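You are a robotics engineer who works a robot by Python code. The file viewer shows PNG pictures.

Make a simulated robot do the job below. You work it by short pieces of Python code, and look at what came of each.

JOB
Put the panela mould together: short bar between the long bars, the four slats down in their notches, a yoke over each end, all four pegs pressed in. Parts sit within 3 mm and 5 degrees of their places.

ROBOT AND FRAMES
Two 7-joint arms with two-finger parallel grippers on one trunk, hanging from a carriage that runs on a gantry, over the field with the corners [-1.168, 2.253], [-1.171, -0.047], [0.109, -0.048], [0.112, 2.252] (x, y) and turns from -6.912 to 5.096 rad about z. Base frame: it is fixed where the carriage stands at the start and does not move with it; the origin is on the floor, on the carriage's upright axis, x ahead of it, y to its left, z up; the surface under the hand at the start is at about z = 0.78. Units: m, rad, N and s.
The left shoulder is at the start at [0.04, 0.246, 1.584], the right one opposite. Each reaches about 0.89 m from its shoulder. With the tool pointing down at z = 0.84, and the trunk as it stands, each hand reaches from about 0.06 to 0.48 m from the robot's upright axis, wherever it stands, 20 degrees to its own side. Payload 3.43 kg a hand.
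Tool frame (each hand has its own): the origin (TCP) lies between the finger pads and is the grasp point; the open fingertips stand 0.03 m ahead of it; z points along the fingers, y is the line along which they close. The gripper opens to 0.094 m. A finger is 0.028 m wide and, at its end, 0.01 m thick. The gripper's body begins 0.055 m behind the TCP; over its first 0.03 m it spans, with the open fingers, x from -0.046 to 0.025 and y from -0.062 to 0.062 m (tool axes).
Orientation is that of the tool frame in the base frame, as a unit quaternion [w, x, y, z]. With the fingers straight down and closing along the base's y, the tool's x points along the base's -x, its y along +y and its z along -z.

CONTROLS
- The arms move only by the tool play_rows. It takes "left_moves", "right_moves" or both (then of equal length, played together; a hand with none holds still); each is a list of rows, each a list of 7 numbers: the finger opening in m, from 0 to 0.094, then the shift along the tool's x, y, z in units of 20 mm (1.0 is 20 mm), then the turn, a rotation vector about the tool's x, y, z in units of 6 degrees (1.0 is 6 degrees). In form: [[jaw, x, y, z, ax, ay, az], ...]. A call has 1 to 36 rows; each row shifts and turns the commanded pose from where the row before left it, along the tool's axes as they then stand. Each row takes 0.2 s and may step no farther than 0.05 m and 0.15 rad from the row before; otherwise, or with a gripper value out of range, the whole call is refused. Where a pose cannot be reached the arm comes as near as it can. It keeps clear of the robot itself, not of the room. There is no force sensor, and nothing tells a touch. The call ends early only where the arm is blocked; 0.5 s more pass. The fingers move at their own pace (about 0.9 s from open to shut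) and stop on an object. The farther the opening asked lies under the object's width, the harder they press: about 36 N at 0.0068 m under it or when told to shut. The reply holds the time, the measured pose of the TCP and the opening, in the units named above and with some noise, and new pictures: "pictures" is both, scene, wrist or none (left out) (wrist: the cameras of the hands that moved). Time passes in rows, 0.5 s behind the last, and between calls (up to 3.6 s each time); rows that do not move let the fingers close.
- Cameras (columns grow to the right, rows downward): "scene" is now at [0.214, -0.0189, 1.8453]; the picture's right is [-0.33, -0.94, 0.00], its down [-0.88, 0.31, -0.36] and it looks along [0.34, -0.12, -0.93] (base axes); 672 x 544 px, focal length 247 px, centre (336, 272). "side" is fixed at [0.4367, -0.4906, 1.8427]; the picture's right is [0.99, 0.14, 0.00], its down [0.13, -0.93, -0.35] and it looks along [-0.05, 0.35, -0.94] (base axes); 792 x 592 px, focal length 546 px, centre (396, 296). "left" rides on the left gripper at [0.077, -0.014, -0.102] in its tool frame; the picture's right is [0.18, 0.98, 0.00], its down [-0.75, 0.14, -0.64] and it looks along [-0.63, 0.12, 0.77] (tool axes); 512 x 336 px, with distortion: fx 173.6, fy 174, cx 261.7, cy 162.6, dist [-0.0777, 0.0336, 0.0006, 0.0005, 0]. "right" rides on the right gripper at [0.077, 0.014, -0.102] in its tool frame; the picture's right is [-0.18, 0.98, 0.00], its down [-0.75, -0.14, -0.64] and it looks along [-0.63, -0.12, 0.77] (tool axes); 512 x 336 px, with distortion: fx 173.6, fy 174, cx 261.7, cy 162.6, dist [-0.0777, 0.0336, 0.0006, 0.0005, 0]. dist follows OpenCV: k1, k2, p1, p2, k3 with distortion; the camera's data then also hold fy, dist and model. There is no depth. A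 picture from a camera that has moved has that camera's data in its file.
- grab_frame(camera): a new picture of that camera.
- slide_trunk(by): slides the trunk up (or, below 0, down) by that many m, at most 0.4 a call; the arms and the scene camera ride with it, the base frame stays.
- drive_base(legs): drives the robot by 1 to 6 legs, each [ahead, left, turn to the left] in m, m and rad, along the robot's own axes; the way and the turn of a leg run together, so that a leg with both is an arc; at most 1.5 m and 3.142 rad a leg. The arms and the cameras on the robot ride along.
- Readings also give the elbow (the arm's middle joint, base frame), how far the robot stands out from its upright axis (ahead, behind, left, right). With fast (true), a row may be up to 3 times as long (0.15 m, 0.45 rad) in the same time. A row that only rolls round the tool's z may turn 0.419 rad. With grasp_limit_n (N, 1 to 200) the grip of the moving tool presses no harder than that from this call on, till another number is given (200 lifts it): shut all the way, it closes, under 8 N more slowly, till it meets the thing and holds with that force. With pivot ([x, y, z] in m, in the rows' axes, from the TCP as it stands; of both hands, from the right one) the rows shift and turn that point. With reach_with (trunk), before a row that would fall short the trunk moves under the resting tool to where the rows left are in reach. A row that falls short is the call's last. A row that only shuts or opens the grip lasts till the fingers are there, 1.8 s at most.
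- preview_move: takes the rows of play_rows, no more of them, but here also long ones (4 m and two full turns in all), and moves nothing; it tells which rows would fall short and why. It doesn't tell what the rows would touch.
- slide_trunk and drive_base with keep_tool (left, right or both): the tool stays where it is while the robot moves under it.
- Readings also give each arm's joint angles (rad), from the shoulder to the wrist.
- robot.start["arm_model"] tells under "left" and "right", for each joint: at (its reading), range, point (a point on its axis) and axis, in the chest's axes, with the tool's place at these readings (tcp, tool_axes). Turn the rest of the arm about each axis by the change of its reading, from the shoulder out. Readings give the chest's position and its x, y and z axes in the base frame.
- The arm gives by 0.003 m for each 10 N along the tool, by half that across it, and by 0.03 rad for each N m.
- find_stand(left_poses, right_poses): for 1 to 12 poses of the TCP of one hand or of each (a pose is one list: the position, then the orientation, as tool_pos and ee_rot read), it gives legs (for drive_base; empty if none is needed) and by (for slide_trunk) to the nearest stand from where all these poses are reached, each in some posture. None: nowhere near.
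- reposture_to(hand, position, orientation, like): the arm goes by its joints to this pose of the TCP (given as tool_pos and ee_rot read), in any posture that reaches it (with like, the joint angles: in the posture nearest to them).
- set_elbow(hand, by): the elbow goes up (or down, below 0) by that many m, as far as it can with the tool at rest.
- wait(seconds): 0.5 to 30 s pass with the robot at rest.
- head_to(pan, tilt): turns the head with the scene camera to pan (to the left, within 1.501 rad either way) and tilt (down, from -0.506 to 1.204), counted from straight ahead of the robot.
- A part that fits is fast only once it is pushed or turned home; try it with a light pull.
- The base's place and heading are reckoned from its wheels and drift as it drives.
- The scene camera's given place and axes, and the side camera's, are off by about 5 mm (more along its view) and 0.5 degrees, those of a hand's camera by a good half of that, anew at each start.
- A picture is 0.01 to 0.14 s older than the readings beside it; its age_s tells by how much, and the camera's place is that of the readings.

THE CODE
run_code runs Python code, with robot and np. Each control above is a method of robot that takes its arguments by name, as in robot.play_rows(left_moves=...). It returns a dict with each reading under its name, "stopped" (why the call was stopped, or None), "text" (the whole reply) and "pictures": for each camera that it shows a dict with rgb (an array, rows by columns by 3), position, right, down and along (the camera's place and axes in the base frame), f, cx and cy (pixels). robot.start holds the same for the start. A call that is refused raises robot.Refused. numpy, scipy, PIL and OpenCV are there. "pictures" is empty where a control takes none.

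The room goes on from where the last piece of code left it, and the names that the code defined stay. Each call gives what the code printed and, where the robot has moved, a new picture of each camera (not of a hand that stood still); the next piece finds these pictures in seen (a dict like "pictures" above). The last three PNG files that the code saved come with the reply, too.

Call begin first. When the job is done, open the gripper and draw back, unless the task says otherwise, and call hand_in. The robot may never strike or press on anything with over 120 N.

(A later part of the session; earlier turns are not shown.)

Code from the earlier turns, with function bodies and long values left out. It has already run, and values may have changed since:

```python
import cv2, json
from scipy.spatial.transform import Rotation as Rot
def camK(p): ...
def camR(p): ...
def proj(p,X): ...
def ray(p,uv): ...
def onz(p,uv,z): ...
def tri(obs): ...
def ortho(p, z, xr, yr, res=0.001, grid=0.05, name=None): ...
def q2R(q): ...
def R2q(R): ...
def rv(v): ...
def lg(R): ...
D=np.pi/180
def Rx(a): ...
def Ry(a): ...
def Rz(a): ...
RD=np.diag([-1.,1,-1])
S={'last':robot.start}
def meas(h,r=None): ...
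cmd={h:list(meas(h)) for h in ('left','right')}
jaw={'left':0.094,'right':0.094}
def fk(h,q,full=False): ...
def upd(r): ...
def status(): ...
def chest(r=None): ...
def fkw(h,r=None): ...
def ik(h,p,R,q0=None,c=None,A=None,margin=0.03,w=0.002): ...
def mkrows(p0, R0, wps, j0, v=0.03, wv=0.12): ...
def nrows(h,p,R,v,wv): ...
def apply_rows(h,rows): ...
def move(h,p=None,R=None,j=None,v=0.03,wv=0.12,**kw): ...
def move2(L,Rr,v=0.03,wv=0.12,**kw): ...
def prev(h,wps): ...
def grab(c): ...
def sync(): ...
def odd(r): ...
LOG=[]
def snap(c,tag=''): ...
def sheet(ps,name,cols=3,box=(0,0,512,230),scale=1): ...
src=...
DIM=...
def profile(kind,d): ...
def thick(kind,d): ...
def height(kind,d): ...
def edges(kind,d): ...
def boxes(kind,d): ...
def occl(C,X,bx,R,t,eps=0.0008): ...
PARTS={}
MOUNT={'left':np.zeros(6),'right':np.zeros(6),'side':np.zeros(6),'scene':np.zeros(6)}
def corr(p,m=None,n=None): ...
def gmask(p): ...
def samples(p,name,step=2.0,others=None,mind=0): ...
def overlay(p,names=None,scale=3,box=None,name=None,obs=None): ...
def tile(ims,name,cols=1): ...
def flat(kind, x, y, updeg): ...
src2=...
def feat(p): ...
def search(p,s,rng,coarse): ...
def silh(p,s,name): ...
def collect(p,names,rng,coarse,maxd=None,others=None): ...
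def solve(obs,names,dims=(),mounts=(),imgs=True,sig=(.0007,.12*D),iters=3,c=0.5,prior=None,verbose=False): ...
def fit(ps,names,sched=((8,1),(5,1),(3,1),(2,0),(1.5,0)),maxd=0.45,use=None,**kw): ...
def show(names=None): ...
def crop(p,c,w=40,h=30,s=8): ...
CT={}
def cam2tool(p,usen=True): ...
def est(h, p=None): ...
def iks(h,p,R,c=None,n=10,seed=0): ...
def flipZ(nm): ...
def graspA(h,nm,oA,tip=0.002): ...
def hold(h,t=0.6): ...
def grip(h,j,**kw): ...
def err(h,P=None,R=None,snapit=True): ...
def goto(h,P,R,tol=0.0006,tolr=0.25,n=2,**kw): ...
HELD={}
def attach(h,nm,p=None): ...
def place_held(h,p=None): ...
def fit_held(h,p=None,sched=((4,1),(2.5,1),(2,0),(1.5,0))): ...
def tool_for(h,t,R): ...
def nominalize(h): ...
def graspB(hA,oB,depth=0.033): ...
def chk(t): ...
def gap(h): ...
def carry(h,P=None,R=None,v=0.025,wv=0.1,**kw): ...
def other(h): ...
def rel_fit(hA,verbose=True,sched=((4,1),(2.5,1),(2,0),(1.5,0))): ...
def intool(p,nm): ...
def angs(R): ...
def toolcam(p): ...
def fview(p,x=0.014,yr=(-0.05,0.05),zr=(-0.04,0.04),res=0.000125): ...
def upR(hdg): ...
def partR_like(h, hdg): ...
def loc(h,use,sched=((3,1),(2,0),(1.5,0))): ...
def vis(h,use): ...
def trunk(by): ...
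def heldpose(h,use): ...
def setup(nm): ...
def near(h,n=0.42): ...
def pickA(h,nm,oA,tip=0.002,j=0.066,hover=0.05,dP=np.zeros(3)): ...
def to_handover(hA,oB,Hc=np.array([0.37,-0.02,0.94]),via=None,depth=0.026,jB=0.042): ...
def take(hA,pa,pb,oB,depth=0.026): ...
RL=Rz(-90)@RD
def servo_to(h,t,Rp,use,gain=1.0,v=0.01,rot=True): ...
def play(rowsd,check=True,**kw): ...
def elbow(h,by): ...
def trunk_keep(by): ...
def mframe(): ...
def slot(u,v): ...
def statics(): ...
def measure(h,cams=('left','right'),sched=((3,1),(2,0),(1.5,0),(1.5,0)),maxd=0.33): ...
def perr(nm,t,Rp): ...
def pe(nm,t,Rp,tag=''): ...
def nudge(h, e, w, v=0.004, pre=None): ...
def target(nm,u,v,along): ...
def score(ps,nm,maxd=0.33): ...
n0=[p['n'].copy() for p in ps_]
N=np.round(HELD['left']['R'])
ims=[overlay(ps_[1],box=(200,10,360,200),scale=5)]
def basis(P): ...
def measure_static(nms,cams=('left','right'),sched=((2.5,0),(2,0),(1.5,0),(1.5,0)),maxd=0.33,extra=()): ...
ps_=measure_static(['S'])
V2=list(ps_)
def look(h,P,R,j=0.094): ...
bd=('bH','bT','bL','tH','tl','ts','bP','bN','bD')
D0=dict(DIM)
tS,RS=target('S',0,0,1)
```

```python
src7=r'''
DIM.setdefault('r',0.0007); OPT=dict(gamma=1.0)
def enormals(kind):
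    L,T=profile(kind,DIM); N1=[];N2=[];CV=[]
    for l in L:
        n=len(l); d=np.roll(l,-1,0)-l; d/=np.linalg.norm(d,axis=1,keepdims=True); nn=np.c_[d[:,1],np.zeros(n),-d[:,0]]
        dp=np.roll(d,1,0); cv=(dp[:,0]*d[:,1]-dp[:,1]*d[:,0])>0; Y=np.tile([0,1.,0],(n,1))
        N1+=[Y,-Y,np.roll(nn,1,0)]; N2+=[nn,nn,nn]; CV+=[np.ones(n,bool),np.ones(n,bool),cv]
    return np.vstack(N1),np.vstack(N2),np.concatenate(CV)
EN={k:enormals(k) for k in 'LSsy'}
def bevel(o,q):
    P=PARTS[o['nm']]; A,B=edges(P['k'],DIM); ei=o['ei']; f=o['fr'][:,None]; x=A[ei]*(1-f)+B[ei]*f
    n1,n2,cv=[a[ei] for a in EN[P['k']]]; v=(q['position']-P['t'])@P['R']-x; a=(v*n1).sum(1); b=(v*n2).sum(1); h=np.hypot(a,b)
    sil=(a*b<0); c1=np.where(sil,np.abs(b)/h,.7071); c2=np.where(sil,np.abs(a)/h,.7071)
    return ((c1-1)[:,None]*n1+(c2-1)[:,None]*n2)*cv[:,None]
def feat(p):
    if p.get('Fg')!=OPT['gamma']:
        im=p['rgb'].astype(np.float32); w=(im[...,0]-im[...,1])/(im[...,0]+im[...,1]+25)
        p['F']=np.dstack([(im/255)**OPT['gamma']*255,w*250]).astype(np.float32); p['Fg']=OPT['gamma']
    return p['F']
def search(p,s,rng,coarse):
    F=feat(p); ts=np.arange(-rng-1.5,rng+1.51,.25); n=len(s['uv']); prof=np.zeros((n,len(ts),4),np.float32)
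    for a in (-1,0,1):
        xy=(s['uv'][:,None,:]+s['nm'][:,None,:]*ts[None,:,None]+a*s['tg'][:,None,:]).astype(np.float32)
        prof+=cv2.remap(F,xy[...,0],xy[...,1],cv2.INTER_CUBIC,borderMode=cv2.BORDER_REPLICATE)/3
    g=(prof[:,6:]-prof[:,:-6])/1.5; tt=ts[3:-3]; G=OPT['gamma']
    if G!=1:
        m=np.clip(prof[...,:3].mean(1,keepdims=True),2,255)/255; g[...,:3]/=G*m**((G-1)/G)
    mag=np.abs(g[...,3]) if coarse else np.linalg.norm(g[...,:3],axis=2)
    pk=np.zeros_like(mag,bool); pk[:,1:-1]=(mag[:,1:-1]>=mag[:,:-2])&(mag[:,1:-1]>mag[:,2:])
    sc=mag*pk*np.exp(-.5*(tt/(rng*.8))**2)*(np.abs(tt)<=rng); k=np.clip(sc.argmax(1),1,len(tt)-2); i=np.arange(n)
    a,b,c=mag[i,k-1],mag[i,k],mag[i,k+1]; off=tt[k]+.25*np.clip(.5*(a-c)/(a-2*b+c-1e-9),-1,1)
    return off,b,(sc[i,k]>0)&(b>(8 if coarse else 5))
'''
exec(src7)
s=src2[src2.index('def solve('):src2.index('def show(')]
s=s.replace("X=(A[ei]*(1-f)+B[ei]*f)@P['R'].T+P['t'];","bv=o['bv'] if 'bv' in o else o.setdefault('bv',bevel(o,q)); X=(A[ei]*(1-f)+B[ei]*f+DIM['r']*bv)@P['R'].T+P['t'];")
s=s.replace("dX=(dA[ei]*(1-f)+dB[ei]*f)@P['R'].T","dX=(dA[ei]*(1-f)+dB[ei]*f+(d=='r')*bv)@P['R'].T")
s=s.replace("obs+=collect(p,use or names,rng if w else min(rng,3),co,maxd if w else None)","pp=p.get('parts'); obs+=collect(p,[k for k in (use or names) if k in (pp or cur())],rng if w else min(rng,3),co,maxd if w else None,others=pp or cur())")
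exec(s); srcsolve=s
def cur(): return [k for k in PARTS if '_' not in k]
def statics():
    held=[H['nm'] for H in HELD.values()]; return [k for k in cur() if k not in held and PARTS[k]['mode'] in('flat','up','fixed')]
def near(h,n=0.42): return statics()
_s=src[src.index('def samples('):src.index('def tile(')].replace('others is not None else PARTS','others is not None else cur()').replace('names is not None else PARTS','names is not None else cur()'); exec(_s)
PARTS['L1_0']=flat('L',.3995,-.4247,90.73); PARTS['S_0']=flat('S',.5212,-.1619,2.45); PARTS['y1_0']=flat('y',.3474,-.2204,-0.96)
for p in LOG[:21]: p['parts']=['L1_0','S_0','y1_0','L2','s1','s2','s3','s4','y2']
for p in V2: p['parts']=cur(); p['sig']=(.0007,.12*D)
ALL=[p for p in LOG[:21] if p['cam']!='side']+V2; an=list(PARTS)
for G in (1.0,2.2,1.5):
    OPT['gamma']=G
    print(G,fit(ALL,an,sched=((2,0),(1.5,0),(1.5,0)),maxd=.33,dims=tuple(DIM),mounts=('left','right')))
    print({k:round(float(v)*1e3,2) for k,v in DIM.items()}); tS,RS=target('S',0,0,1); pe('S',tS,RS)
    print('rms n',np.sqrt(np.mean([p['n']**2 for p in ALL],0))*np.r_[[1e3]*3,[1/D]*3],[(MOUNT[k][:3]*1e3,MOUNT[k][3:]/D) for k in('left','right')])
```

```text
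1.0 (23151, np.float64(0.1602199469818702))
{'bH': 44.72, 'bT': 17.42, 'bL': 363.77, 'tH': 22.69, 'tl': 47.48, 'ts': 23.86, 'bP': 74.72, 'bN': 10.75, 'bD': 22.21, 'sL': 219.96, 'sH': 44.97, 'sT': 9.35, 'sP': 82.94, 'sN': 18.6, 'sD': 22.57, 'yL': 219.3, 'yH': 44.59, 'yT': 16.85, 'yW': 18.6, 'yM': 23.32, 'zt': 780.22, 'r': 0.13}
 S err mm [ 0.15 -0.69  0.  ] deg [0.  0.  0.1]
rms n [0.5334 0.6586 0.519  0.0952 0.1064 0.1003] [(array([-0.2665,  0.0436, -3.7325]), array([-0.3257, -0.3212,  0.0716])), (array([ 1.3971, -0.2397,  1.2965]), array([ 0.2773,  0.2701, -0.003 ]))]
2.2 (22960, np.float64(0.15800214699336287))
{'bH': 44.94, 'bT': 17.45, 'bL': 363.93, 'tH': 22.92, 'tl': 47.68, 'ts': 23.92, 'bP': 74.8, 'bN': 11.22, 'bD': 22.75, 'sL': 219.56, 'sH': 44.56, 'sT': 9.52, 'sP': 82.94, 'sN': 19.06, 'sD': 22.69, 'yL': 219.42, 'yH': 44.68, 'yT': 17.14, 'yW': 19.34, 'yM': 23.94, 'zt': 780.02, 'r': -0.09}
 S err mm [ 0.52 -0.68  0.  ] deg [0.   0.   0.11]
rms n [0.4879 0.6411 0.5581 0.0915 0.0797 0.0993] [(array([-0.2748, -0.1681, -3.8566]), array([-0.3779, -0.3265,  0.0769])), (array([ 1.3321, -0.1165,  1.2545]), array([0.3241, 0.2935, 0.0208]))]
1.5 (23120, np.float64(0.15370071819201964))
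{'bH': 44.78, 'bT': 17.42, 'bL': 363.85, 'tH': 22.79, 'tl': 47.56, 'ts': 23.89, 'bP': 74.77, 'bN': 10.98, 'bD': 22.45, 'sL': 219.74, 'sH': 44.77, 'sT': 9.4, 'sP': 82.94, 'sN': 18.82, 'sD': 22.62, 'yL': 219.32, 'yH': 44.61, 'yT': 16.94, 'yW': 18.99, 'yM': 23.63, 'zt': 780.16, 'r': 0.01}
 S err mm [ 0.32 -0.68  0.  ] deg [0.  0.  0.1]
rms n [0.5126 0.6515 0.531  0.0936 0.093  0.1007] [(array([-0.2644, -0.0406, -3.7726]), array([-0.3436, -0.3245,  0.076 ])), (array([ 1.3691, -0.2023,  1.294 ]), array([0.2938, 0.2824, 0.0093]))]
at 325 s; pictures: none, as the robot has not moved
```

```python
OPT['gamma']=1.7; DIM['r']=0.0
fit(ALL,an,sched=((1.5,0),(1.5,0)),maxd=.33,dims=tuple(k for k in DIM if k!='r'),mounts=('left','right')); ZT=DIM['zt']
print({k:round(float(v)*1e3,2) for k,v in DIM.items()})
for h in CT:
    a=[];b=[];c=[];d=[]
    for p in [p for p in ALL if p['cam']==h]:
        q=corr(p); Pm,Rm=meas(h,p['rd']); Pf,Rf=fkw(h,p['rd'])
        a.append(Rm.T@(q['position']-Pm)); b.append(Rm.T@camR(q)); c.append(Rf.T@(q['position']-Pf)); d.append(Rf.T@camR(q))
    CT[h]=dict(p=np.mean(a,0),R=Rot.from_matrix(np.array(b)).mean().as_matrix(),pf=np.mean(c,0),Rf=Rot.from_matrix(np.array(d)).mean().as_matrix()); print(h,CT[h]['p'],CT[h]['pf'])
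tS,RS=target('S',0,0,1); e0,w0=pe('S',tS,RS,'survey'); keep=dict(PARTS['S'])
look('right',[0.25,-0.33,0.90],Rz(60)@RD); look('right',[0.225,-0.32,0.88],Rz(90)@RD)
def straddle(h,nm,oB,R0,j=0.034,depth=0.026,hover=0.05):
    P=PARTS[nm]; x=P['R'][:,0]*np.sign(P['R'][:,0]@R0[:,0]); R=np.c_[x,np.cross([0,0,-1.],x),[0,0,-1.]]
    G=P['t']+x*oB+[0,0,0.0525-depth]
    move(h,G+[0,0,hover],R,j=j); hold(h,.4); p=loc(h,statics()); a,Ra=cam2tool(p)
    move(h,cmd[h][0]+G+[0,0,0.003]-a,rv(lg(R@Ra.T))@cmd[h][1],v=0.012); hold(h,.4); p=loc(h,statics()); a,Ra=cam2tool(p)
    move(h,cmd[h][0]+G-a,rv(lg(R@Ra.T)*.7)@cmd[h][1],v=0.003); hold(h,.4); p=loc(h,statics()); a,Ra=cam2tool(p)
    print('straddle err',np.round((a-G)*1e3,1),np.round(lg(Ra@R.T)/D,2)); return p
move('left',[0.27,-0.05,0.90],RL,j=0.034)
straddle('left','S',0,RL)
for i in range(2):
    ps_=measure_static(['S']); e1,w1=pe('S',tS,RS,'two-view')
```

```text
{'bH': 44.85, 'bT': 17.44, 'bL': 363.88, 'tH': 22.84, 'tl': 47.6, 'ts': 23.9, 'bP': 74.78, 'bN': 11.04, 'bD': 22.54, 'sL': 219.69, 'sH': 44.72, 'sT': 9.44, 'sP': 82.93, 'sN': 18.88, 'sD': 22.64, 'yL': 219.35, 'yH': 44.64, 'yT': 17.02, 'yW': 19.09, 'yM': 23.71, 'zt': 780.13, 'r': 0.0}
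right [ 0.076   0.0151 -0.1003] [ 0.0759  0.0156 -0.1001]
left [ 0.0789 -0.0153 -0.1041] [ 0.0794 -0.0152 -0.1037]
survey S err mm [ 0.38 -0.68  0.  ] deg [0.   0.   0.11]
straddle err [ 0.1 -0.5 -0.5] [ 0.1   0.31 -0.23]
two-view S err mm [ 0.63 -0.41  0.  ] deg [0.   0.   0.01]
two-view S err mm [ 0.64 -0.38  0.  ] deg [0.   0.   0.01]
at 337 s; pictures: scene, right, left, side
```

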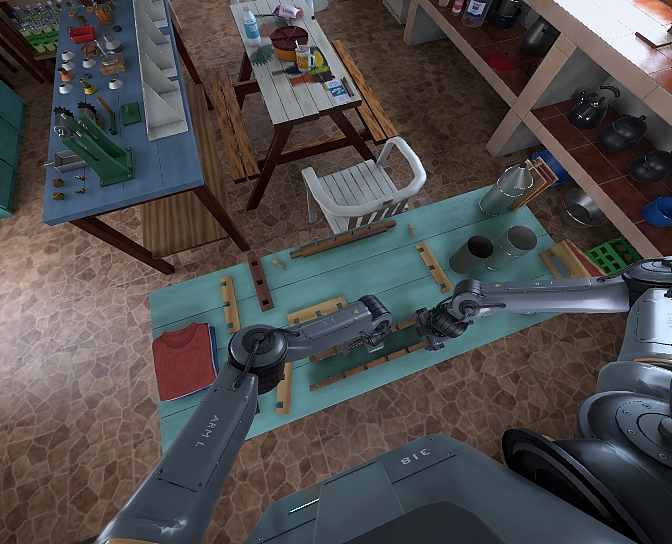

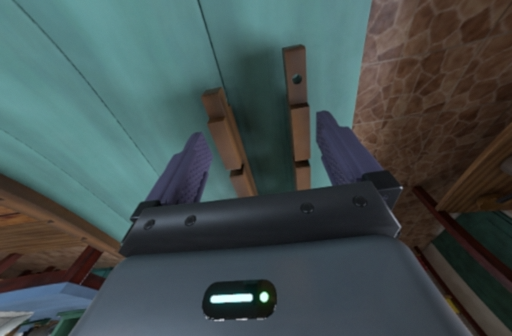

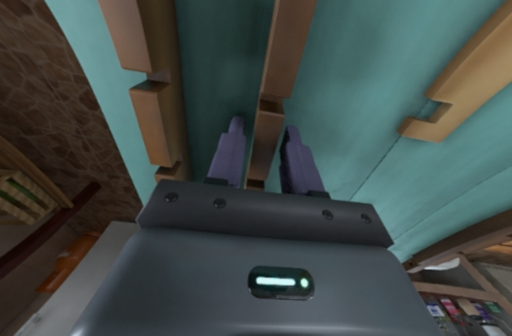

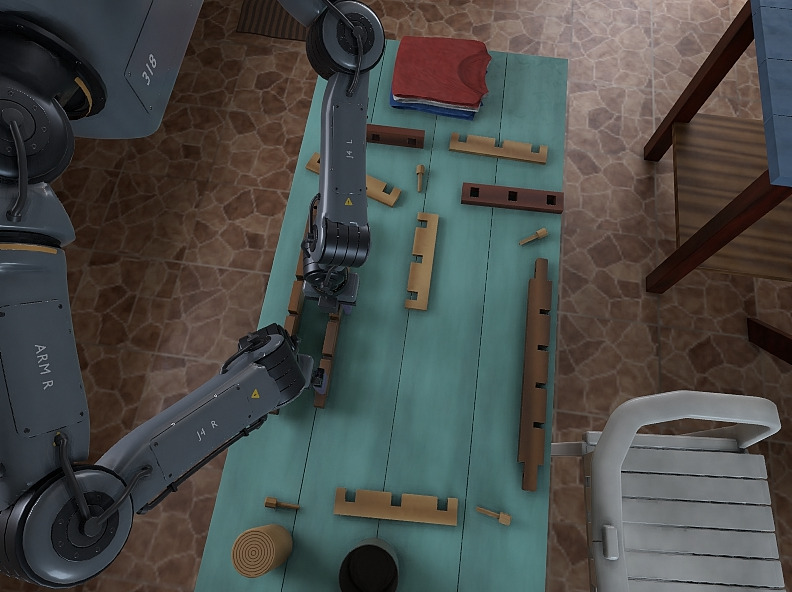

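```python
def refit(ps,nms,use,sig=(0.001,0.15*D),maxd=.33,sched=((2,0),(1.5,0),(1.5,0))):
    for p in ps: p['sig']=sig
    return fit(ps,nms,use=use,sched=sched,maxd=maxd)
for use in (['L1','S'],statics()):
    for sel,tag in ((ps_,'both'),(ps_[:1],'left'),(V2,'survey'),(V2[2:6],'survey L'),(V2[6:],'survey R')):
        refit(sel,['S'],use); pe('S',tS,RS,'%d %-9s'%(len(use),tag))
```

```text
2 both      S err mm [ 0.75 -0.48  0.  ] deg [ 0.    0.   -0.03]
2 left      S err mm [ 0.43 -0.56  0.  ] deg [ 0.    0.   -0.23]
2 survey    S err mm [ 0.55 -0.65  0.  ] deg [0.   0.   0.09]
2 survey L  S err mm [ 0.33 -0.69  0.  ] deg [0.   0.   0.03]
2 survey R  S err mm [ 0.57 -0.7   0.  ] deg [0.   0.   0.12]
9 both      S err mm [ 0.63 -0.39  0.  ] deg [0.   0.   0.01]
9 left      S err mm [ 0.44 -0.32  0.  ] deg [ 0.    0.   -0.12]
9 survey    S err mm [ 0.4  -0.68  0.  ] deg [0.  0.  0.1]
9 survey L  S err mm [ 0.1 -0.7  0. ] deg [0.   0.   0.02]
9 survey R  S err mm [ 0.48 -0.73  0.  ] deg [0.   0.   0.13]
at 337 s; pictures: none, as the robot has not moved
```

```python
src8=r'''
def measure_upz(h,cams=('left','right'),use=None,maxd=.33):
    nm=HELD[h]['nm']; ps=[snap(c) for c in cams]; use=use or statics()
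    for p in ps: p['sig']=(0.001,0.15*D)
    ph=[p for p in ps if p['cam']==h][0]; place_held(h,ph); P=PARTS[nm]
    fit(ps,[],use=use,sched=((3,1),(2,0)),maxd=maxd); place_held(h,ph)
    X=P['R'][:,0]; P['R']=Rz(np.arctan2(X[1],X[0])/D); P['mode']='hover'
    S['res']=fit(ps,[nm],use=use+[nm],sched=((2,0),(1.5,0),(1.5,0)),maxd=maxd); P['mode']='free'; S['ps']=ps
    return ps
def trim(h,t,Rp,tol=(.00015,.00015,.05*D),zr=(0.0002,0.0014),n=20,measure=None,lift=0.002):
    nm=HELD[h]['nm']; measure=measure or (lambda: measure_upz(h)); c0,A=mframe(); hist=[]; Rc0=cmd[h][1].copy(); zt=np.mean(zr)
    for i in range(n):
        measure(); e,w=perr(nm,t,Rp)
        print(i,np.round(e*1e3,2),np.round(w/D,2),end=' | ' if i%2==0 else '\n')
        if abs(e[0])<tol[0] and abs(e[1])<tol[1] and abs(w[2])<tol[2] and zr[0]<e[2]<zr[1]: print('ok'); return True
        c=cmd[h][0]+cmd[h][1]@HELD[h]['t']; yaw=lg(cmd[h][1]@Rc0.T)[2]
        hist.append(np.r_[c-A@(e-[0,0,zt]),yaw-w[2]]); H=np.array(hist[-5:]); wt=0.65**np.arange(len(H))[::-1]; g=wt@H/wt.sum()
        if abs(w[2])<tol[2]: g[3]=yaw
        R=rv([0,0,g[3]])@Rc0; P=g[:3]-R@HELD[h]['t']
        play({h:mkrows(*cmd[h],[(P+[0,0,lift],R,jaw[h],1),(P+[0,0,lift],R,jaw[h],1),(P,R,jaw[h],2),(P,R,jaw[h],2)],0)},check=False)
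    print('not reached'); return False
'''
exec(src8)
bias=np.array([0.00018,0.0002,0]); 
grip('left',0.0); hold('left',.4); ps_=measure_static(['S']); pe('S',tS,RS,'gripped')
t,Rr=intool(ps_[0],'S'); HELD['left']=dict(nm='S',t=t,R=Rr); PARTS['S']['mode']='free'; print(t*1e3,angs(Rr),gap('left'))
carry('left',cmd['left'][0]+[0,0,0.0015],v=0.002); hold('left',.4)
trim('left',tS+bias,RS)
```

```text
gripped S err mm [ 1.03 -0.3   0.  ] deg [ 0.  0. -0.]
[ 0.7881  0.192  27.6548] [-0.3  -0.07 -0.06] 0.0176
0 [0.1  0.72 0.07] [ 0.    0.   -0.08] | 1 [0.32 0.07 0.62] [ 0.    0.   -0.12]
2 [0.14 0.26 0.38] [ 0.   0.  -0.1] | 3 [0.81 0.1  0.28] [ 0.    0.   -0.13]
4 [0.36 0.07 0.89] [0.   0.   0.36] | 5 [-0.11  0.13  0.88] [0.   0.   0.36]
6 [ 0.16 -0.36  0.26] [ 0.   0.  -0.1] | 7 [-0.29 -0.06  0.77] [ 0.    0.   -0.08]
8 [-0.97 -0.68  0.81] [ 0.   0.  -0.1] | 9 [0.2  0.09 1.19] [ 0.    0.   -0.11]
10 [-0.08  0.2   0.99] [ 0.    0.   -0.11] | 11 [ 0.51 -0.1   0.81] [ 0.    0.   -0.12]
12 [-0.31 -0.5   0.42] [0.   0.   0.35] | 13 [0.36 0.16 0.93] [ 0.    0.   -0.11]
14 [-0.79 -0.37  0.66] [ 0.    0.   -0.08] | 15 [0.17 0.15 0.12] [ 0.    0.   -0.09]
16 [-0.38 -0.27  0.86] [ 0.    0.   -0.05] | 17 [0.   0.11 1.15] [ 0.    0.   -0.09]
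18 [0.59 0.19 1.12] [0.   0.   0.39] | 19 [0.32 0.04 0.38] [ 0.    0.   -0.11]
not reached
at 365 s; pictures: scene, left, side
```

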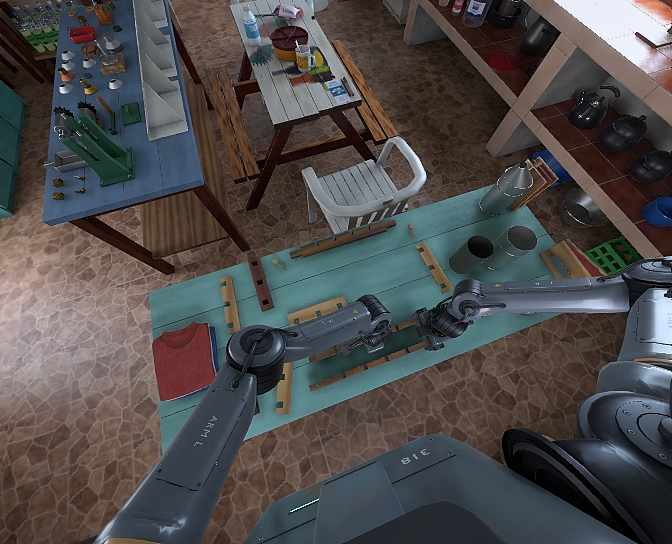

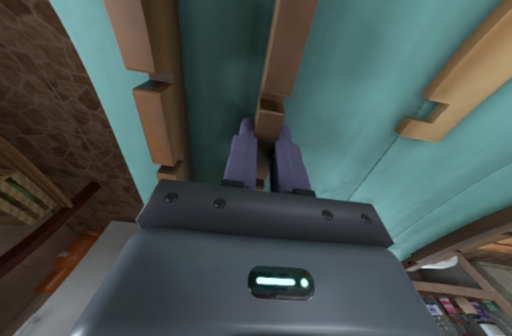

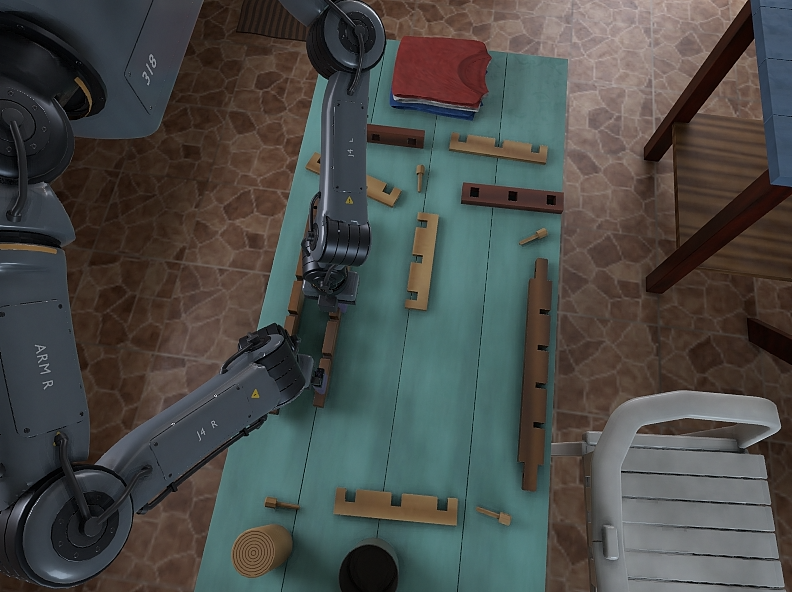

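```python
ok=trim('left',tS+bias,Rz(-0.07)@RS,tol=(.00015,.0002,.06*D),zr=(0.0001,0.0012))
if ok:
    grip('left',0.03); del HELD['left']; setup('S'); hold('left',.4)
    ps_=measure_static(['S']); refit(ps_,['S'],statics()); pe('S',tS+bias,RS,'released')
```

```text
0 [0.02 0.43 0.98] [0.   0.   0.01] | 1 [-0.63 -0.45  0.53] [0.   0.   0.03]
2 [-0.11 -0.68  0.8 ] [ 0.  0. -0.] | 3 [-0.25 -0.23  1.49] [ 0.  0. -0.]
4 [0.35 0.2  1.1 ] [ 0.    0.   -0.01] | 5 [ 0.09 -0.55  0.96] [ 0.    0.   -0.04]
6 [0.17 0.36 0.3 ] [ 0.    0.   -0.02] | 7 [0.57 0.76 0.31] [ 0.    0.   -0.02]
8 [-0.15  0.04  0.27] [ 0.    0.   -0.06] | 9 [-0.42  0.51  0.13] [0.   0.   0.01]
10 [-0.13 -0.56  0.97] [ 0.    0.   -0.03] | 11 [0.95 0.53 0.73] [ 0.    0.   -0.08]
12 [-0.9   0.55  0.94] [0.   0.   0.03] | 13 [-0.18  0.38  0.36] [ 0.    0.   -0.02]
14 [ 0.09 -0.69  0.65] [ 0.    0.   -0.02] | 15 [ 0.33 -0.29  1.23] [ 0.    0.   -0.05]
16 [-0.09  0.06  0.26] [ 0.    0.   -0.02] | ok
released S err mm [-0.11  0.12  0.  ] deg [0.   0.   0.37]
at 388 s; pictures: scene, left, side
```

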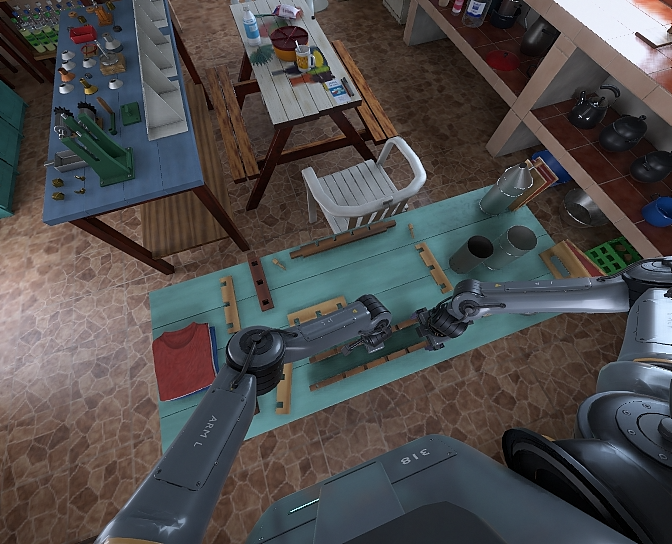

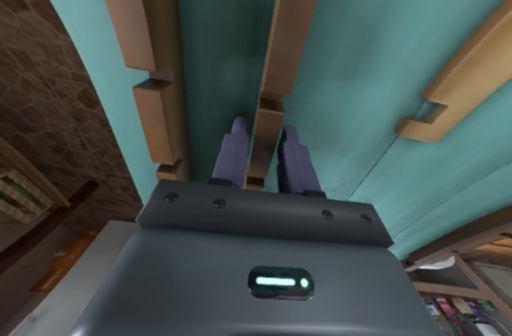

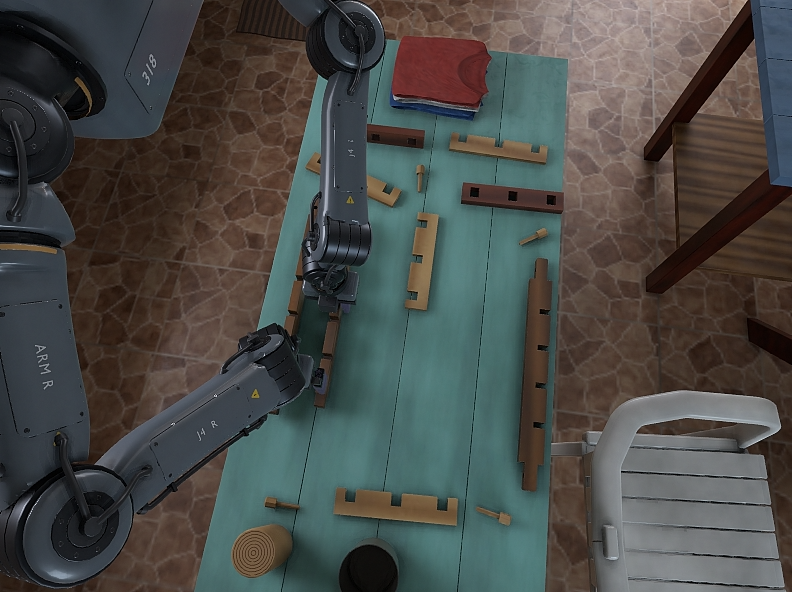

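```python
print('bar in tool',intool(ps_[0],'S')[0]*1e3,angs(intool(ps_[0],'S')[1]))
for p in [p for p in LOG[-12:] if p['cam']=='left']:
    a,R=cam2tool(p); print(p['id'],np.round(a*1e3,2),angs(R),np.array(p['rd']['left_joint angles']),angs(p['cmd']['left'][1]),p['rd']['clock'])
```

```text
bar in tool [ 0.8268 -0.0532 29.0245] [-0.32 -0.02  0.08]
229 [ 264.56 -145.78  831.05] [0.09 0.25 0.14] [ 0.887 -0.319 -1.972  1.012 -1.086 -0.459  1.353] [0.22 0.22 0.36] 380.9
231 [ 265.31 -145.93  830.51] [0.07 0.27 0.11] [ 0.885 -0.321 -1.972  1.007 -1.084 -0.459  1.349] [0.22 0.22 0.36] 382.2
233 [ 265.59 -146.99  830.79] [0.06 0.3  0.11] [ 0.885 -0.325 -1.97   1.005 -1.086 -0.459  1.347] [0.22 0.22 0.36] 383.7
235 [ 265.86 -146.57  831.38] [0.04 0.29 0.11] [ 0.885 -0.323 -1.969  1.005 -1.086 -0.459  1.347] [0.22 0.22 0.36] 384.9
237 [ 265.39 -146.28  830.4 ] [0.07 0.29 0.11] [ 0.883 -0.321 -1.969  1.005 -1.084 -0.459  1.346] [0.22 0.22 0.36] 386.2
239 [ 265.66 -146.16  831.57] [0.01 0.32 0.62] [ 0.885 -0.319 -1.965  1.009 -1.087 -0.463  1.354] [0.22 0.22 0.36] 387.5
at 388 s; pictures: none, as the robot has not moved
```

```python
src9=r'''
def trim(h,t,Rp,tol=(.00018,.0002,.06*D),zr=(0.0001,0.0013),n=25,measure=None,lift=0.002,yb=0.0):
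    nm=HELD[h]['nm']; measure=measure or (lambda: measure_upz(h)); c0,A=mframe(); hist=[]; yh=[]; Rc0=cmd[h][1].copy(); zt=np.mean(zr); tried=False; out=[]
    for i in range(n):
        ps=measure(); e,w=perr(nm,t,Rp); ph=[p for p in ps if p['cam']==h][0]
        yaw=lg(cmd[h][1]@Rc0.T)[2]; ya=lg(cam2tool(ph)[1]@Rc0.T)[2]
        out.append('(%.2f %.2f %.2f|%.2f c%.2f)'%(*(e*1e3),w[2]/D,(yaw-ya)/D))
        if abs(e[0])<tol[0] and abs(e[1])<tol[1] and abs(w[2])<tol[2] and zr[0]<e[2]<zr[1] and abs(yaw-ya-yb)<0.13*D: print(' '.join(out),'ok'); return True
        c=cmd[h][0]+cmd[h][1]@HELD[h]['t']
        hist.append(c-A@(e-[0,0,zt])); H=np.array(hist[-6:]); wt=0.75**np.arange(len(H))[::-1]; g=wt@H/wt.sum()
        if tried: yh.append(yaw-w[2])
        tried=abs(w[2])>=tol[2]
        gy=(np.mean(yh[-2:]) if yh else ya-w[2]) if tried else ya+yb
        R=rv([0,0,gy])@Rc0; P=g-R@HELD[h]['t']; R1=Rz(0.8 if tried else 0)@R; P1=g-R1@HELD[h]['t']+[0,0,lift]
        play({h:mkrows(*cmd[h],[(P1,R1,jaw[h],1),(P1,R1,jaw[h],2 if tried else 1),(P,R,jaw[h],2),(P,R,jaw[h],2)],0)},check=False)
    print(' '.join(out),'not reached'); return False
def settle_bar(h,nm,t,Rp,rounds=3,tol=(.00025,.0003,.08*D)):
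    for k in range(rounds):
        if h not in HELD:
            grip(h,0.0); hold(h,.4); ps=measure_static([nm])
            a,Rr=intool(ps[0],nm); HELD[h]=dict(nm=nm,t=a,R=Rr); PARTS[nm]['mode']='free'; assert a[2]>0.0235, a
            carry(h,cmd[h][0]+[0,0,0.001],v=0.002); hold(h,.4)
        if not trim(h,t,Rp): return False
        grip(h,0.03); del HELD[h]; setup(nm); hold(h,.4)
        ps=measure_static([nm]); refit(ps,[nm],statics()); e,w=pe(nm,t,Rp,'released')
        if abs(e[0])<tol[0] and abs(e[1])<tol[1] and abs(w[2])<tol[2]: return True
    return False
'''
exec(src9)
move('left',cmd['left'][0]-[0,0,0.002],v=0.002)
print(settle_bar('left','S',tS+bias,Rz(-0.06)@RS))
```

```text
(-0.24 0.81 -0.03|0.36 c-0.20) (0.05 -0.32 0.09|0.01 c0.03) (0.66 0.01 0.03|0.03 c-0.07) (0.34 -0.40 0.38|0.04 c0.00) (0.36 0.51 0.30|0.03 c0.02) (0.13 0.86 0.40|0.02 c0.01) (-0.24 0.27 1.37|0.05 c-0.03) (-0.06 0.26 0.39|0.04 c0.02) (-0.60 -0.87 0.66|0.08 c-0.02) (-0.21 -0.89 0.86|0.07 c-0.04) (-0.16 -0.01 0.38|0.04 c-0.05) ok
released S err mm [-0.2 -0.5  0. ] deg [0.   0.   0.02]
(-0.54 -0.26 0.35|0.08 c-0.08) (0.54 0.08 1.56|0.07 c-0.11) (-0.12 -0.78 1.28|0.06 c-0.16) (0.11 -0.53 0.33|0.04 c-0.17) (0.80 -0.33 0.44|0.05 c-0.02) (0.32 0.04 -0.01|0.04 c0.03) (0.17 0.69 0.11|0.08 c-0.03) (-0.08 0.08 1.59|0.07 c-0.24) (-0.32 0.27 1.33|0.06 c-0.27) (0.43 0.11 0.77|0.04 c-0.31) (0.83 -0.87 0.32|0.02 c0.00) (-0.12 -0.00 0.78|0.08 c-0.02) (-0.33 0.68 0.98|0.11 c-0.36) (0.37 0.72 0.92|-0.29 c-0.00) (0.16 0.57 0.99|-0.13 c-0.05) (-0.69 0.28 0.36|0.00 c-0.03) (0.45 0.22 0.38|-0.01 c-0.02) (-0.11 -0.59 1.52|0.01 c-0.02) (-0.41 -0.00 0.25|0.03 c0.01) (0.11 -0.28 0.72|0.00 c0.00) (-0.90 -0.37 0.65|0.03 c0.00) (-0.12 -0.36 0.28|0.03 c-0.03) (0.06 -0.10 0.85|0.02 c0.01) ok
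released S err mm [-0.15  0.08  0.  ] deg [ 0.    0.   -0.02]
True
at 440 s; pictures: scene, side
```

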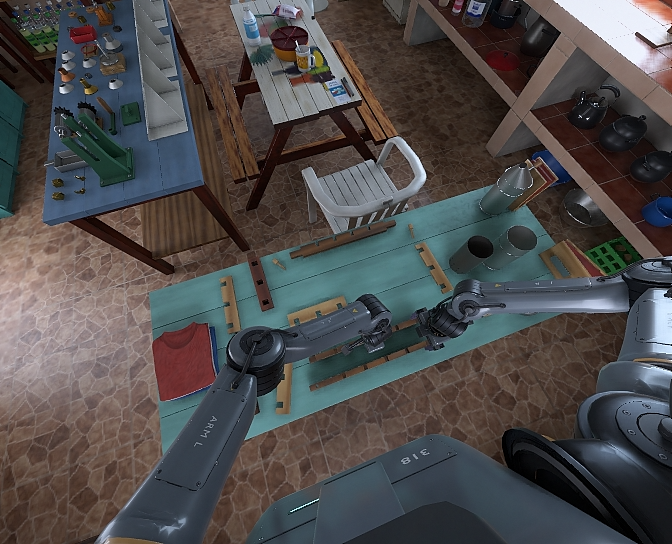

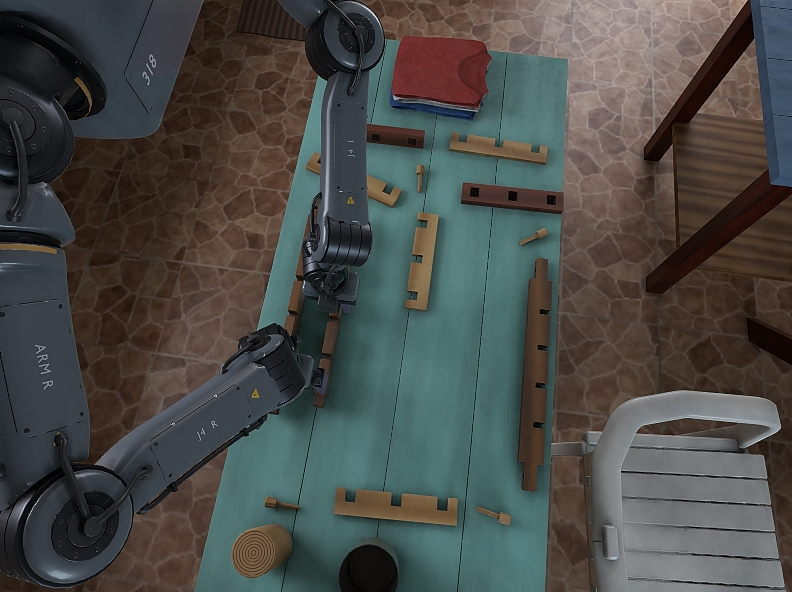

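```python
VS=[p for p in LOG[-2:]]
move('left',cmd['left'][0]+[0,0,0.06],v=0.012)
VS.append(look('left',[0.225,-0.04,0.885],RL)); VS.append(look('left',[0.225,0.03,0.88],RL))
move('left',[0.42,0.2,0.90],Rz(-40)@RD,j=0.045)
VS.append(look('right',[0.225,-0.2,0.885],Rz(90)@RD)); VS.append(look('right',[0.24,-0.17,0.90],Rz(20)@RD))
fit(VS,[],use=statics(),sched=((3,1),(2,0)),maxd=.33); refit(VS,['S'],statics()); pe('S',tS,RS,'check')
move('right',[0.52,-0.25,0.88],RD)
trunk_keep(-0.15); status()
P,R=graspA('right','L2',-0.058); print(P)
print(prev('right',[([0.58,-0.27,0.88],R),(P+[0,0,0.05],R),(P,R)]))
```

```text
check S err mm [-0.09  0.12  0.  ] deg [ 0.    0.   -0.01]
trunk [-0.0002, -0.0002, 1.2847] None []
left p [0.4201 0.2006 0.9015] dp mm [0.1 0.6 1.5] dR deg [-0.25 -0.03  0.01] gap 0.0457 q [ 1.342  0.75  -1.648  1.899 -1.4   -0.23   2.007]
right p [ 0.5192 -0.2493  0.8796] dp mm [-0.8  0.7 -0.4] dR deg [-0.11 -0.34  0.23] gap 0.0942 q [ 1.19   0.674 -1.393  1.428 -1.459 -0.286  2.279]
chest [-0.0002, -0.0002, 1.2847] base [-0.0006, 0.0014, -0.002] t 457.1 stopped None
[ 0.6682 -0.2723  0.8121]
right hand would fall short: row 7, 8, 9, 10, 11 (row 7: joint 5, 7 at its end (1 is at the shoulder); short by 0.005 m and 0.14 rad; another posture of the arm reaches the last pose; with reach_with the robot looks for a place from which the rows are in reach)
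at 457 s; pictures: scene, right, left, side
```

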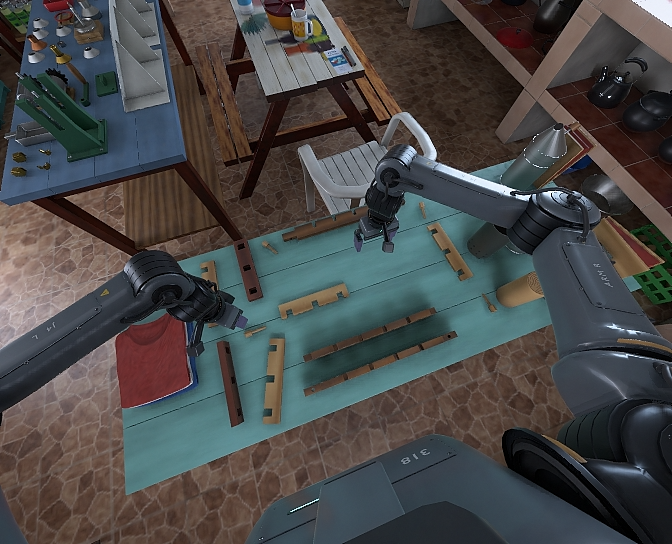

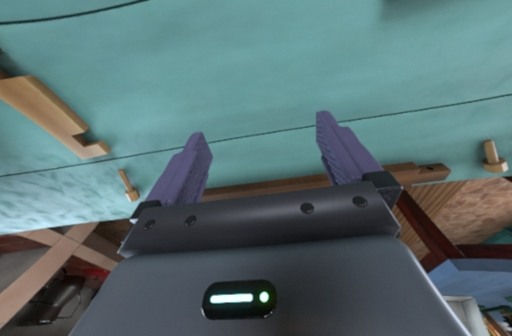

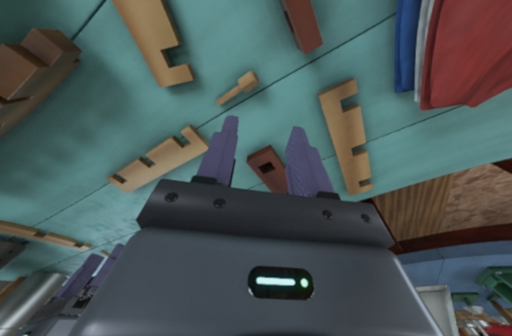

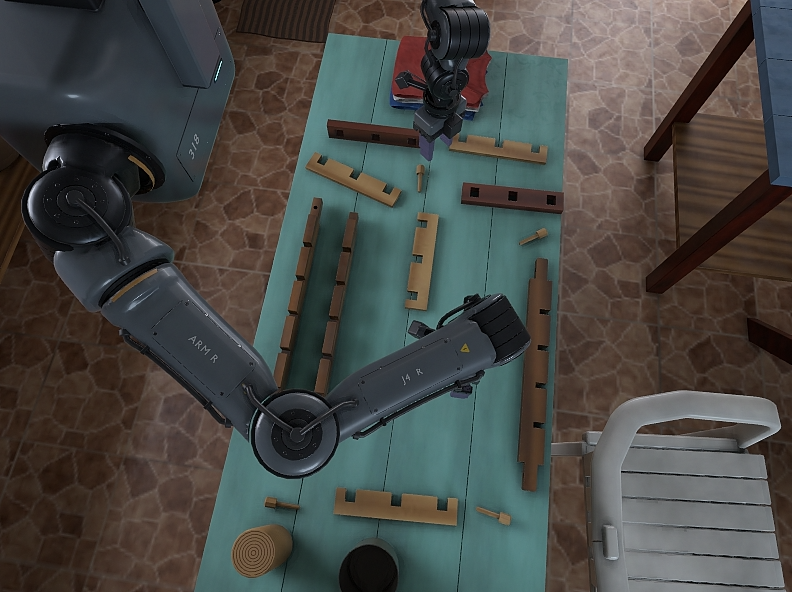

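```python
move('right',[0.655,-0.272,0.865],RD); status(); print(S['last']['right_elbow'])
elbow('right',-0.1)
print(prev('right',[(P+[0,0,0.05],R),(P,R)]))
```

```text
left p [0.4206 0.201  0.9004] dp mm [0.6 1.  0.4] dR deg [-0.28  0.23  0.01] gap 0.0457 q [ 1.346  0.75  -1.646  1.902 -1.405 -0.227  2.011]
right p [ 0.653  -0.2707  0.8652] dp mm [-2.   1.3  0.2] dR deg [-0.11 -0.11 -0.11] gap 0.0942 q [ 1.372  0.098 -2.032  0.257 -1.234  0.396  1.847]
chest [-0.0001, 0.0, 1.2819] base [-0.0006, 0.0015, -0.002] t 458.8 stopped None
[0.372, -0.2502, 1.2009]
right elbow [0.3682, -0.2205, 1.1813] [ 1.332  0.002 -2.206  0.084 -1.222  0.586  1.84 ] ['right hand out of reach, approached as far as the arm can: row 1']
right hand would fall short: row 8, 9, 10, 11, 12, 13 (row 8: joint 7 at its end (1 is at the shoulder); short by 0.001 m and 0.14 rad; another posture of the arm reaches the last pose; with reach_with the robot looks for a place from which the rows are in reach)
at 460 s; pictures: scene, right, side
```

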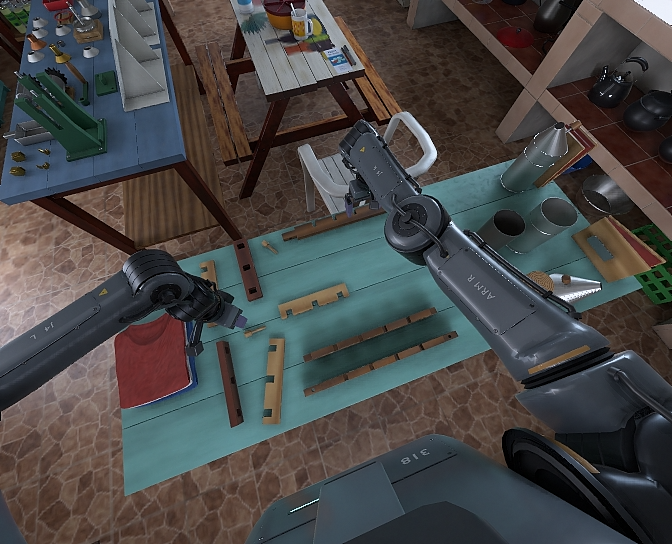

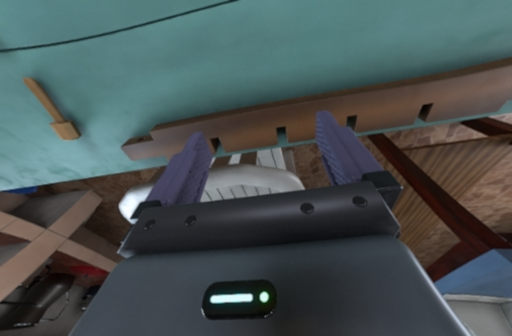

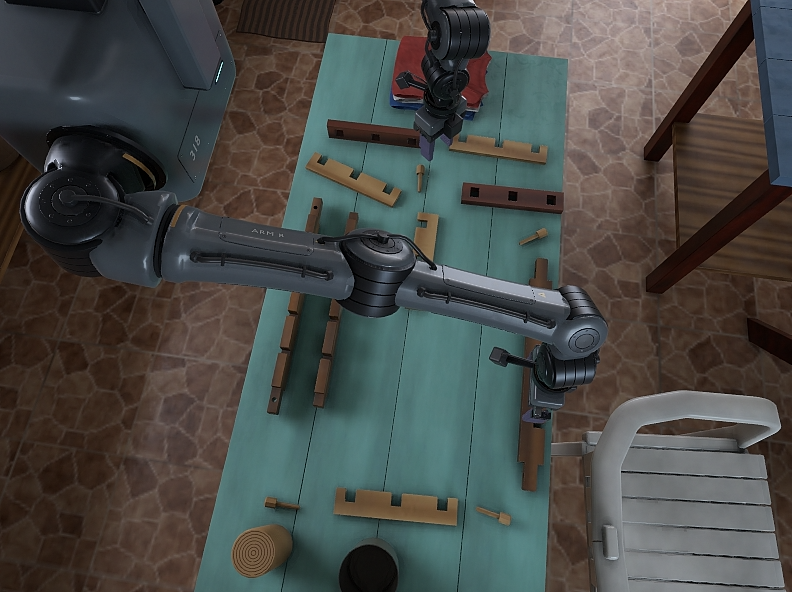

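```python
def jpath(h,q1):
    q0=np.array(S['last'][h+'_joint angles']); c,A=chest(); o=[]
    for s_ in np.linspace(0,1,9):
        P_,R_,pts,axs=fk(h,q0+(q1-q0)*s_,True); o.append(np.r_[c+A@(P_+R_[:,2]*.03),c+A@pts[3]])
    return np.round(o,3)
def repost(h,P,R,q):
    r=upd(robot.reposture_to(hand=h,position=[float(x) for x in P],orientation=R2q(R),like=[float(x) for x in q])); cmd[h]=[np.array(P,float),R.copy()]
    print('repost',r['stopped'],odd(r)); status()
move('right',[0.56,-0.27,0.94],RD); status()
Pt=np.array([0.60,-0.27,0.93]); q,e=ik('right',Pt,R,[0.6,0,0,1.2,0,-1.8,1.5]); print(q,e)
print(ik('right',P+[0,0,0.05],R,q),ik('right',P,R,q)); print(jpath('right',q))
```

```text
left p [0.4203 0.2016 0.9009] dp mm [0.3 1.6 0.9] dR deg [-0.22  0.08 -0.13] gap 0.0457 q [ 1.339  0.75  -1.646  1.897 -1.401 -0.23   2.005]
right p [ 0.558  -0.2691  0.9391] dp mm [-2.   0.9 -0.9] dR deg [-0.23 -0.11 -0.11] gap 0.0942 q [ 1.695  0.611 -2.042  1.419 -1.19   0.154  2.386]
chest [0.0, -0.0003, 1.2845] base [-0.0006, 0.0014, -0.002] t 462.2 stopped None
[ 0.581   0.0263  0.0276  1.3584  0.0189 -1.9404  1.5172] 5.09623674707674e-06
(array([ 0.8084,  0.0288,  0.0269,  0.7893,  0.0138, -1.5984,  1.5191]), np.float64(3.8920564906517716e-05)) (array([ 0.8521,  0.0296,  0.0279,  0.573 ,  0.0102, -1.4256,  1.5215]), np.float64(8.37233799627135e-05))
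[[ 0.558 -0.269  0.911  0.333 -0.418  1.307]
 [ 0.63  -0.151  0.931  0.347 -0.394  1.274]
 [ 0.685 -0.054  0.984  0.353 -0.37   1.237]
 [ 0.728 -0.007  1.053  0.353 -0.348  1.2  ]
 [ 0.761 -0.019  1.105  0.347 -0.327  1.161]
 [ 0.776 -0.081  1.115  0.333 -0.308  1.123]
 [ 0.759 -0.163  1.072  0.313 -0.29   1.086]
 [ 0.699 -0.233  0.989  0.286 -0.273  1.051]
 [ 0.6   -0.27   0.9    0.252 -0.256  1.019]]
at 462 s; pictures: scene, right, side
```

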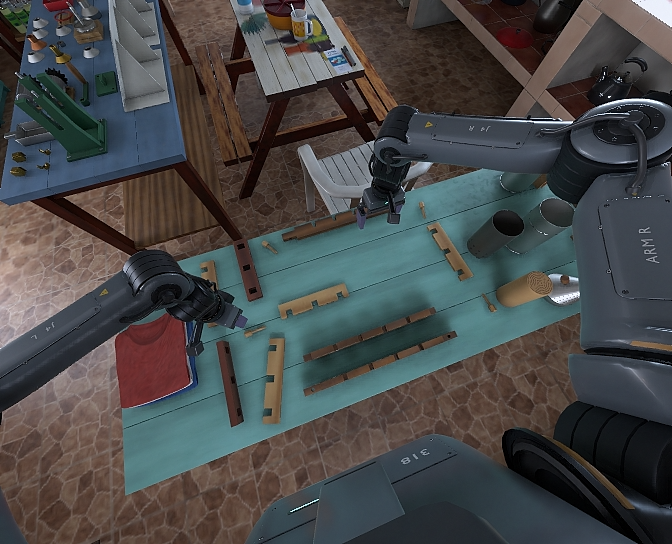

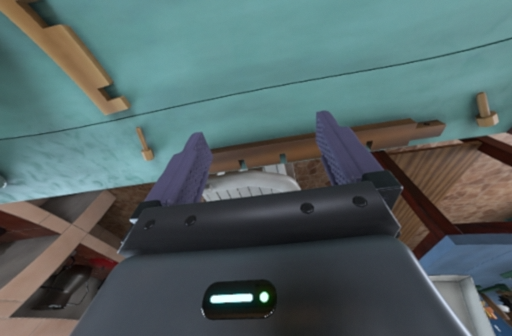

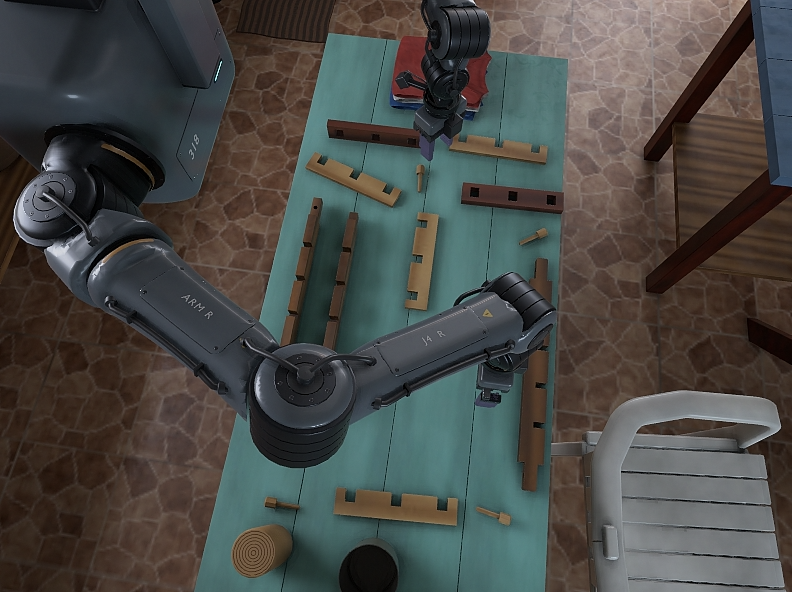

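```python
repost('right',Pt,R,q)
p,old=pickA('right','L2',-0.058); status()
overlay(p,name='a.png');
```

```text
repost None []
left p [0.4205 0.2019 0.9003] dp mm [0.5 1.9 0.3] dR deg [-0.22  0.08 -0.13] gap 0.0457 q [ 1.347  0.75  -1.648  1.902 -1.401 -0.227  2.009]
right p [ 0.5993 -0.2698  0.9303] dp mm [-0.7  0.2  0.3] dR deg [-0.16  0.    0.23] gap 0.0942 q [ 0.583  0.03   0.023  1.365  0.03  -1.948  1.506]
chest [-0.0003, 0.0005, 1.2816] base [-0.0006, 0.0014, -0.002] t 466.3 stopped None
L2 flat t [ 669.3 -214.7  788.8] X hdg 89.74 Xz 0.00 Yz 90.00 Zz 0.00
n [-0.   0.   0.4] [0.05 0.01 0.  ]
at +5mm: err [ 0.4 -1.4 -1.1] [0.26 0.16 0.14]
down: err [1.1 0.2 0.5] [ 0.23  0.05 -0.34]
gap 0.0448
Traceback (most recent call last):
  File "code54", line 3, in <module>
    p,old=pickA('right','L2',-0.058); status()
          ~~~~~^^^^^^^^^^^^^^^^^^^^^
  File "code26", line 14, in loc
    p['sig']=(0.002,0.4*D); fit([p],[],use=use,sched=sched); return p
                            ~~~^^^^^^^^^^^^^^^^^^^^^^^^^^^^
ValueError: need at least one array to concatenate
at 473 s; pictures: scene, right, side
```

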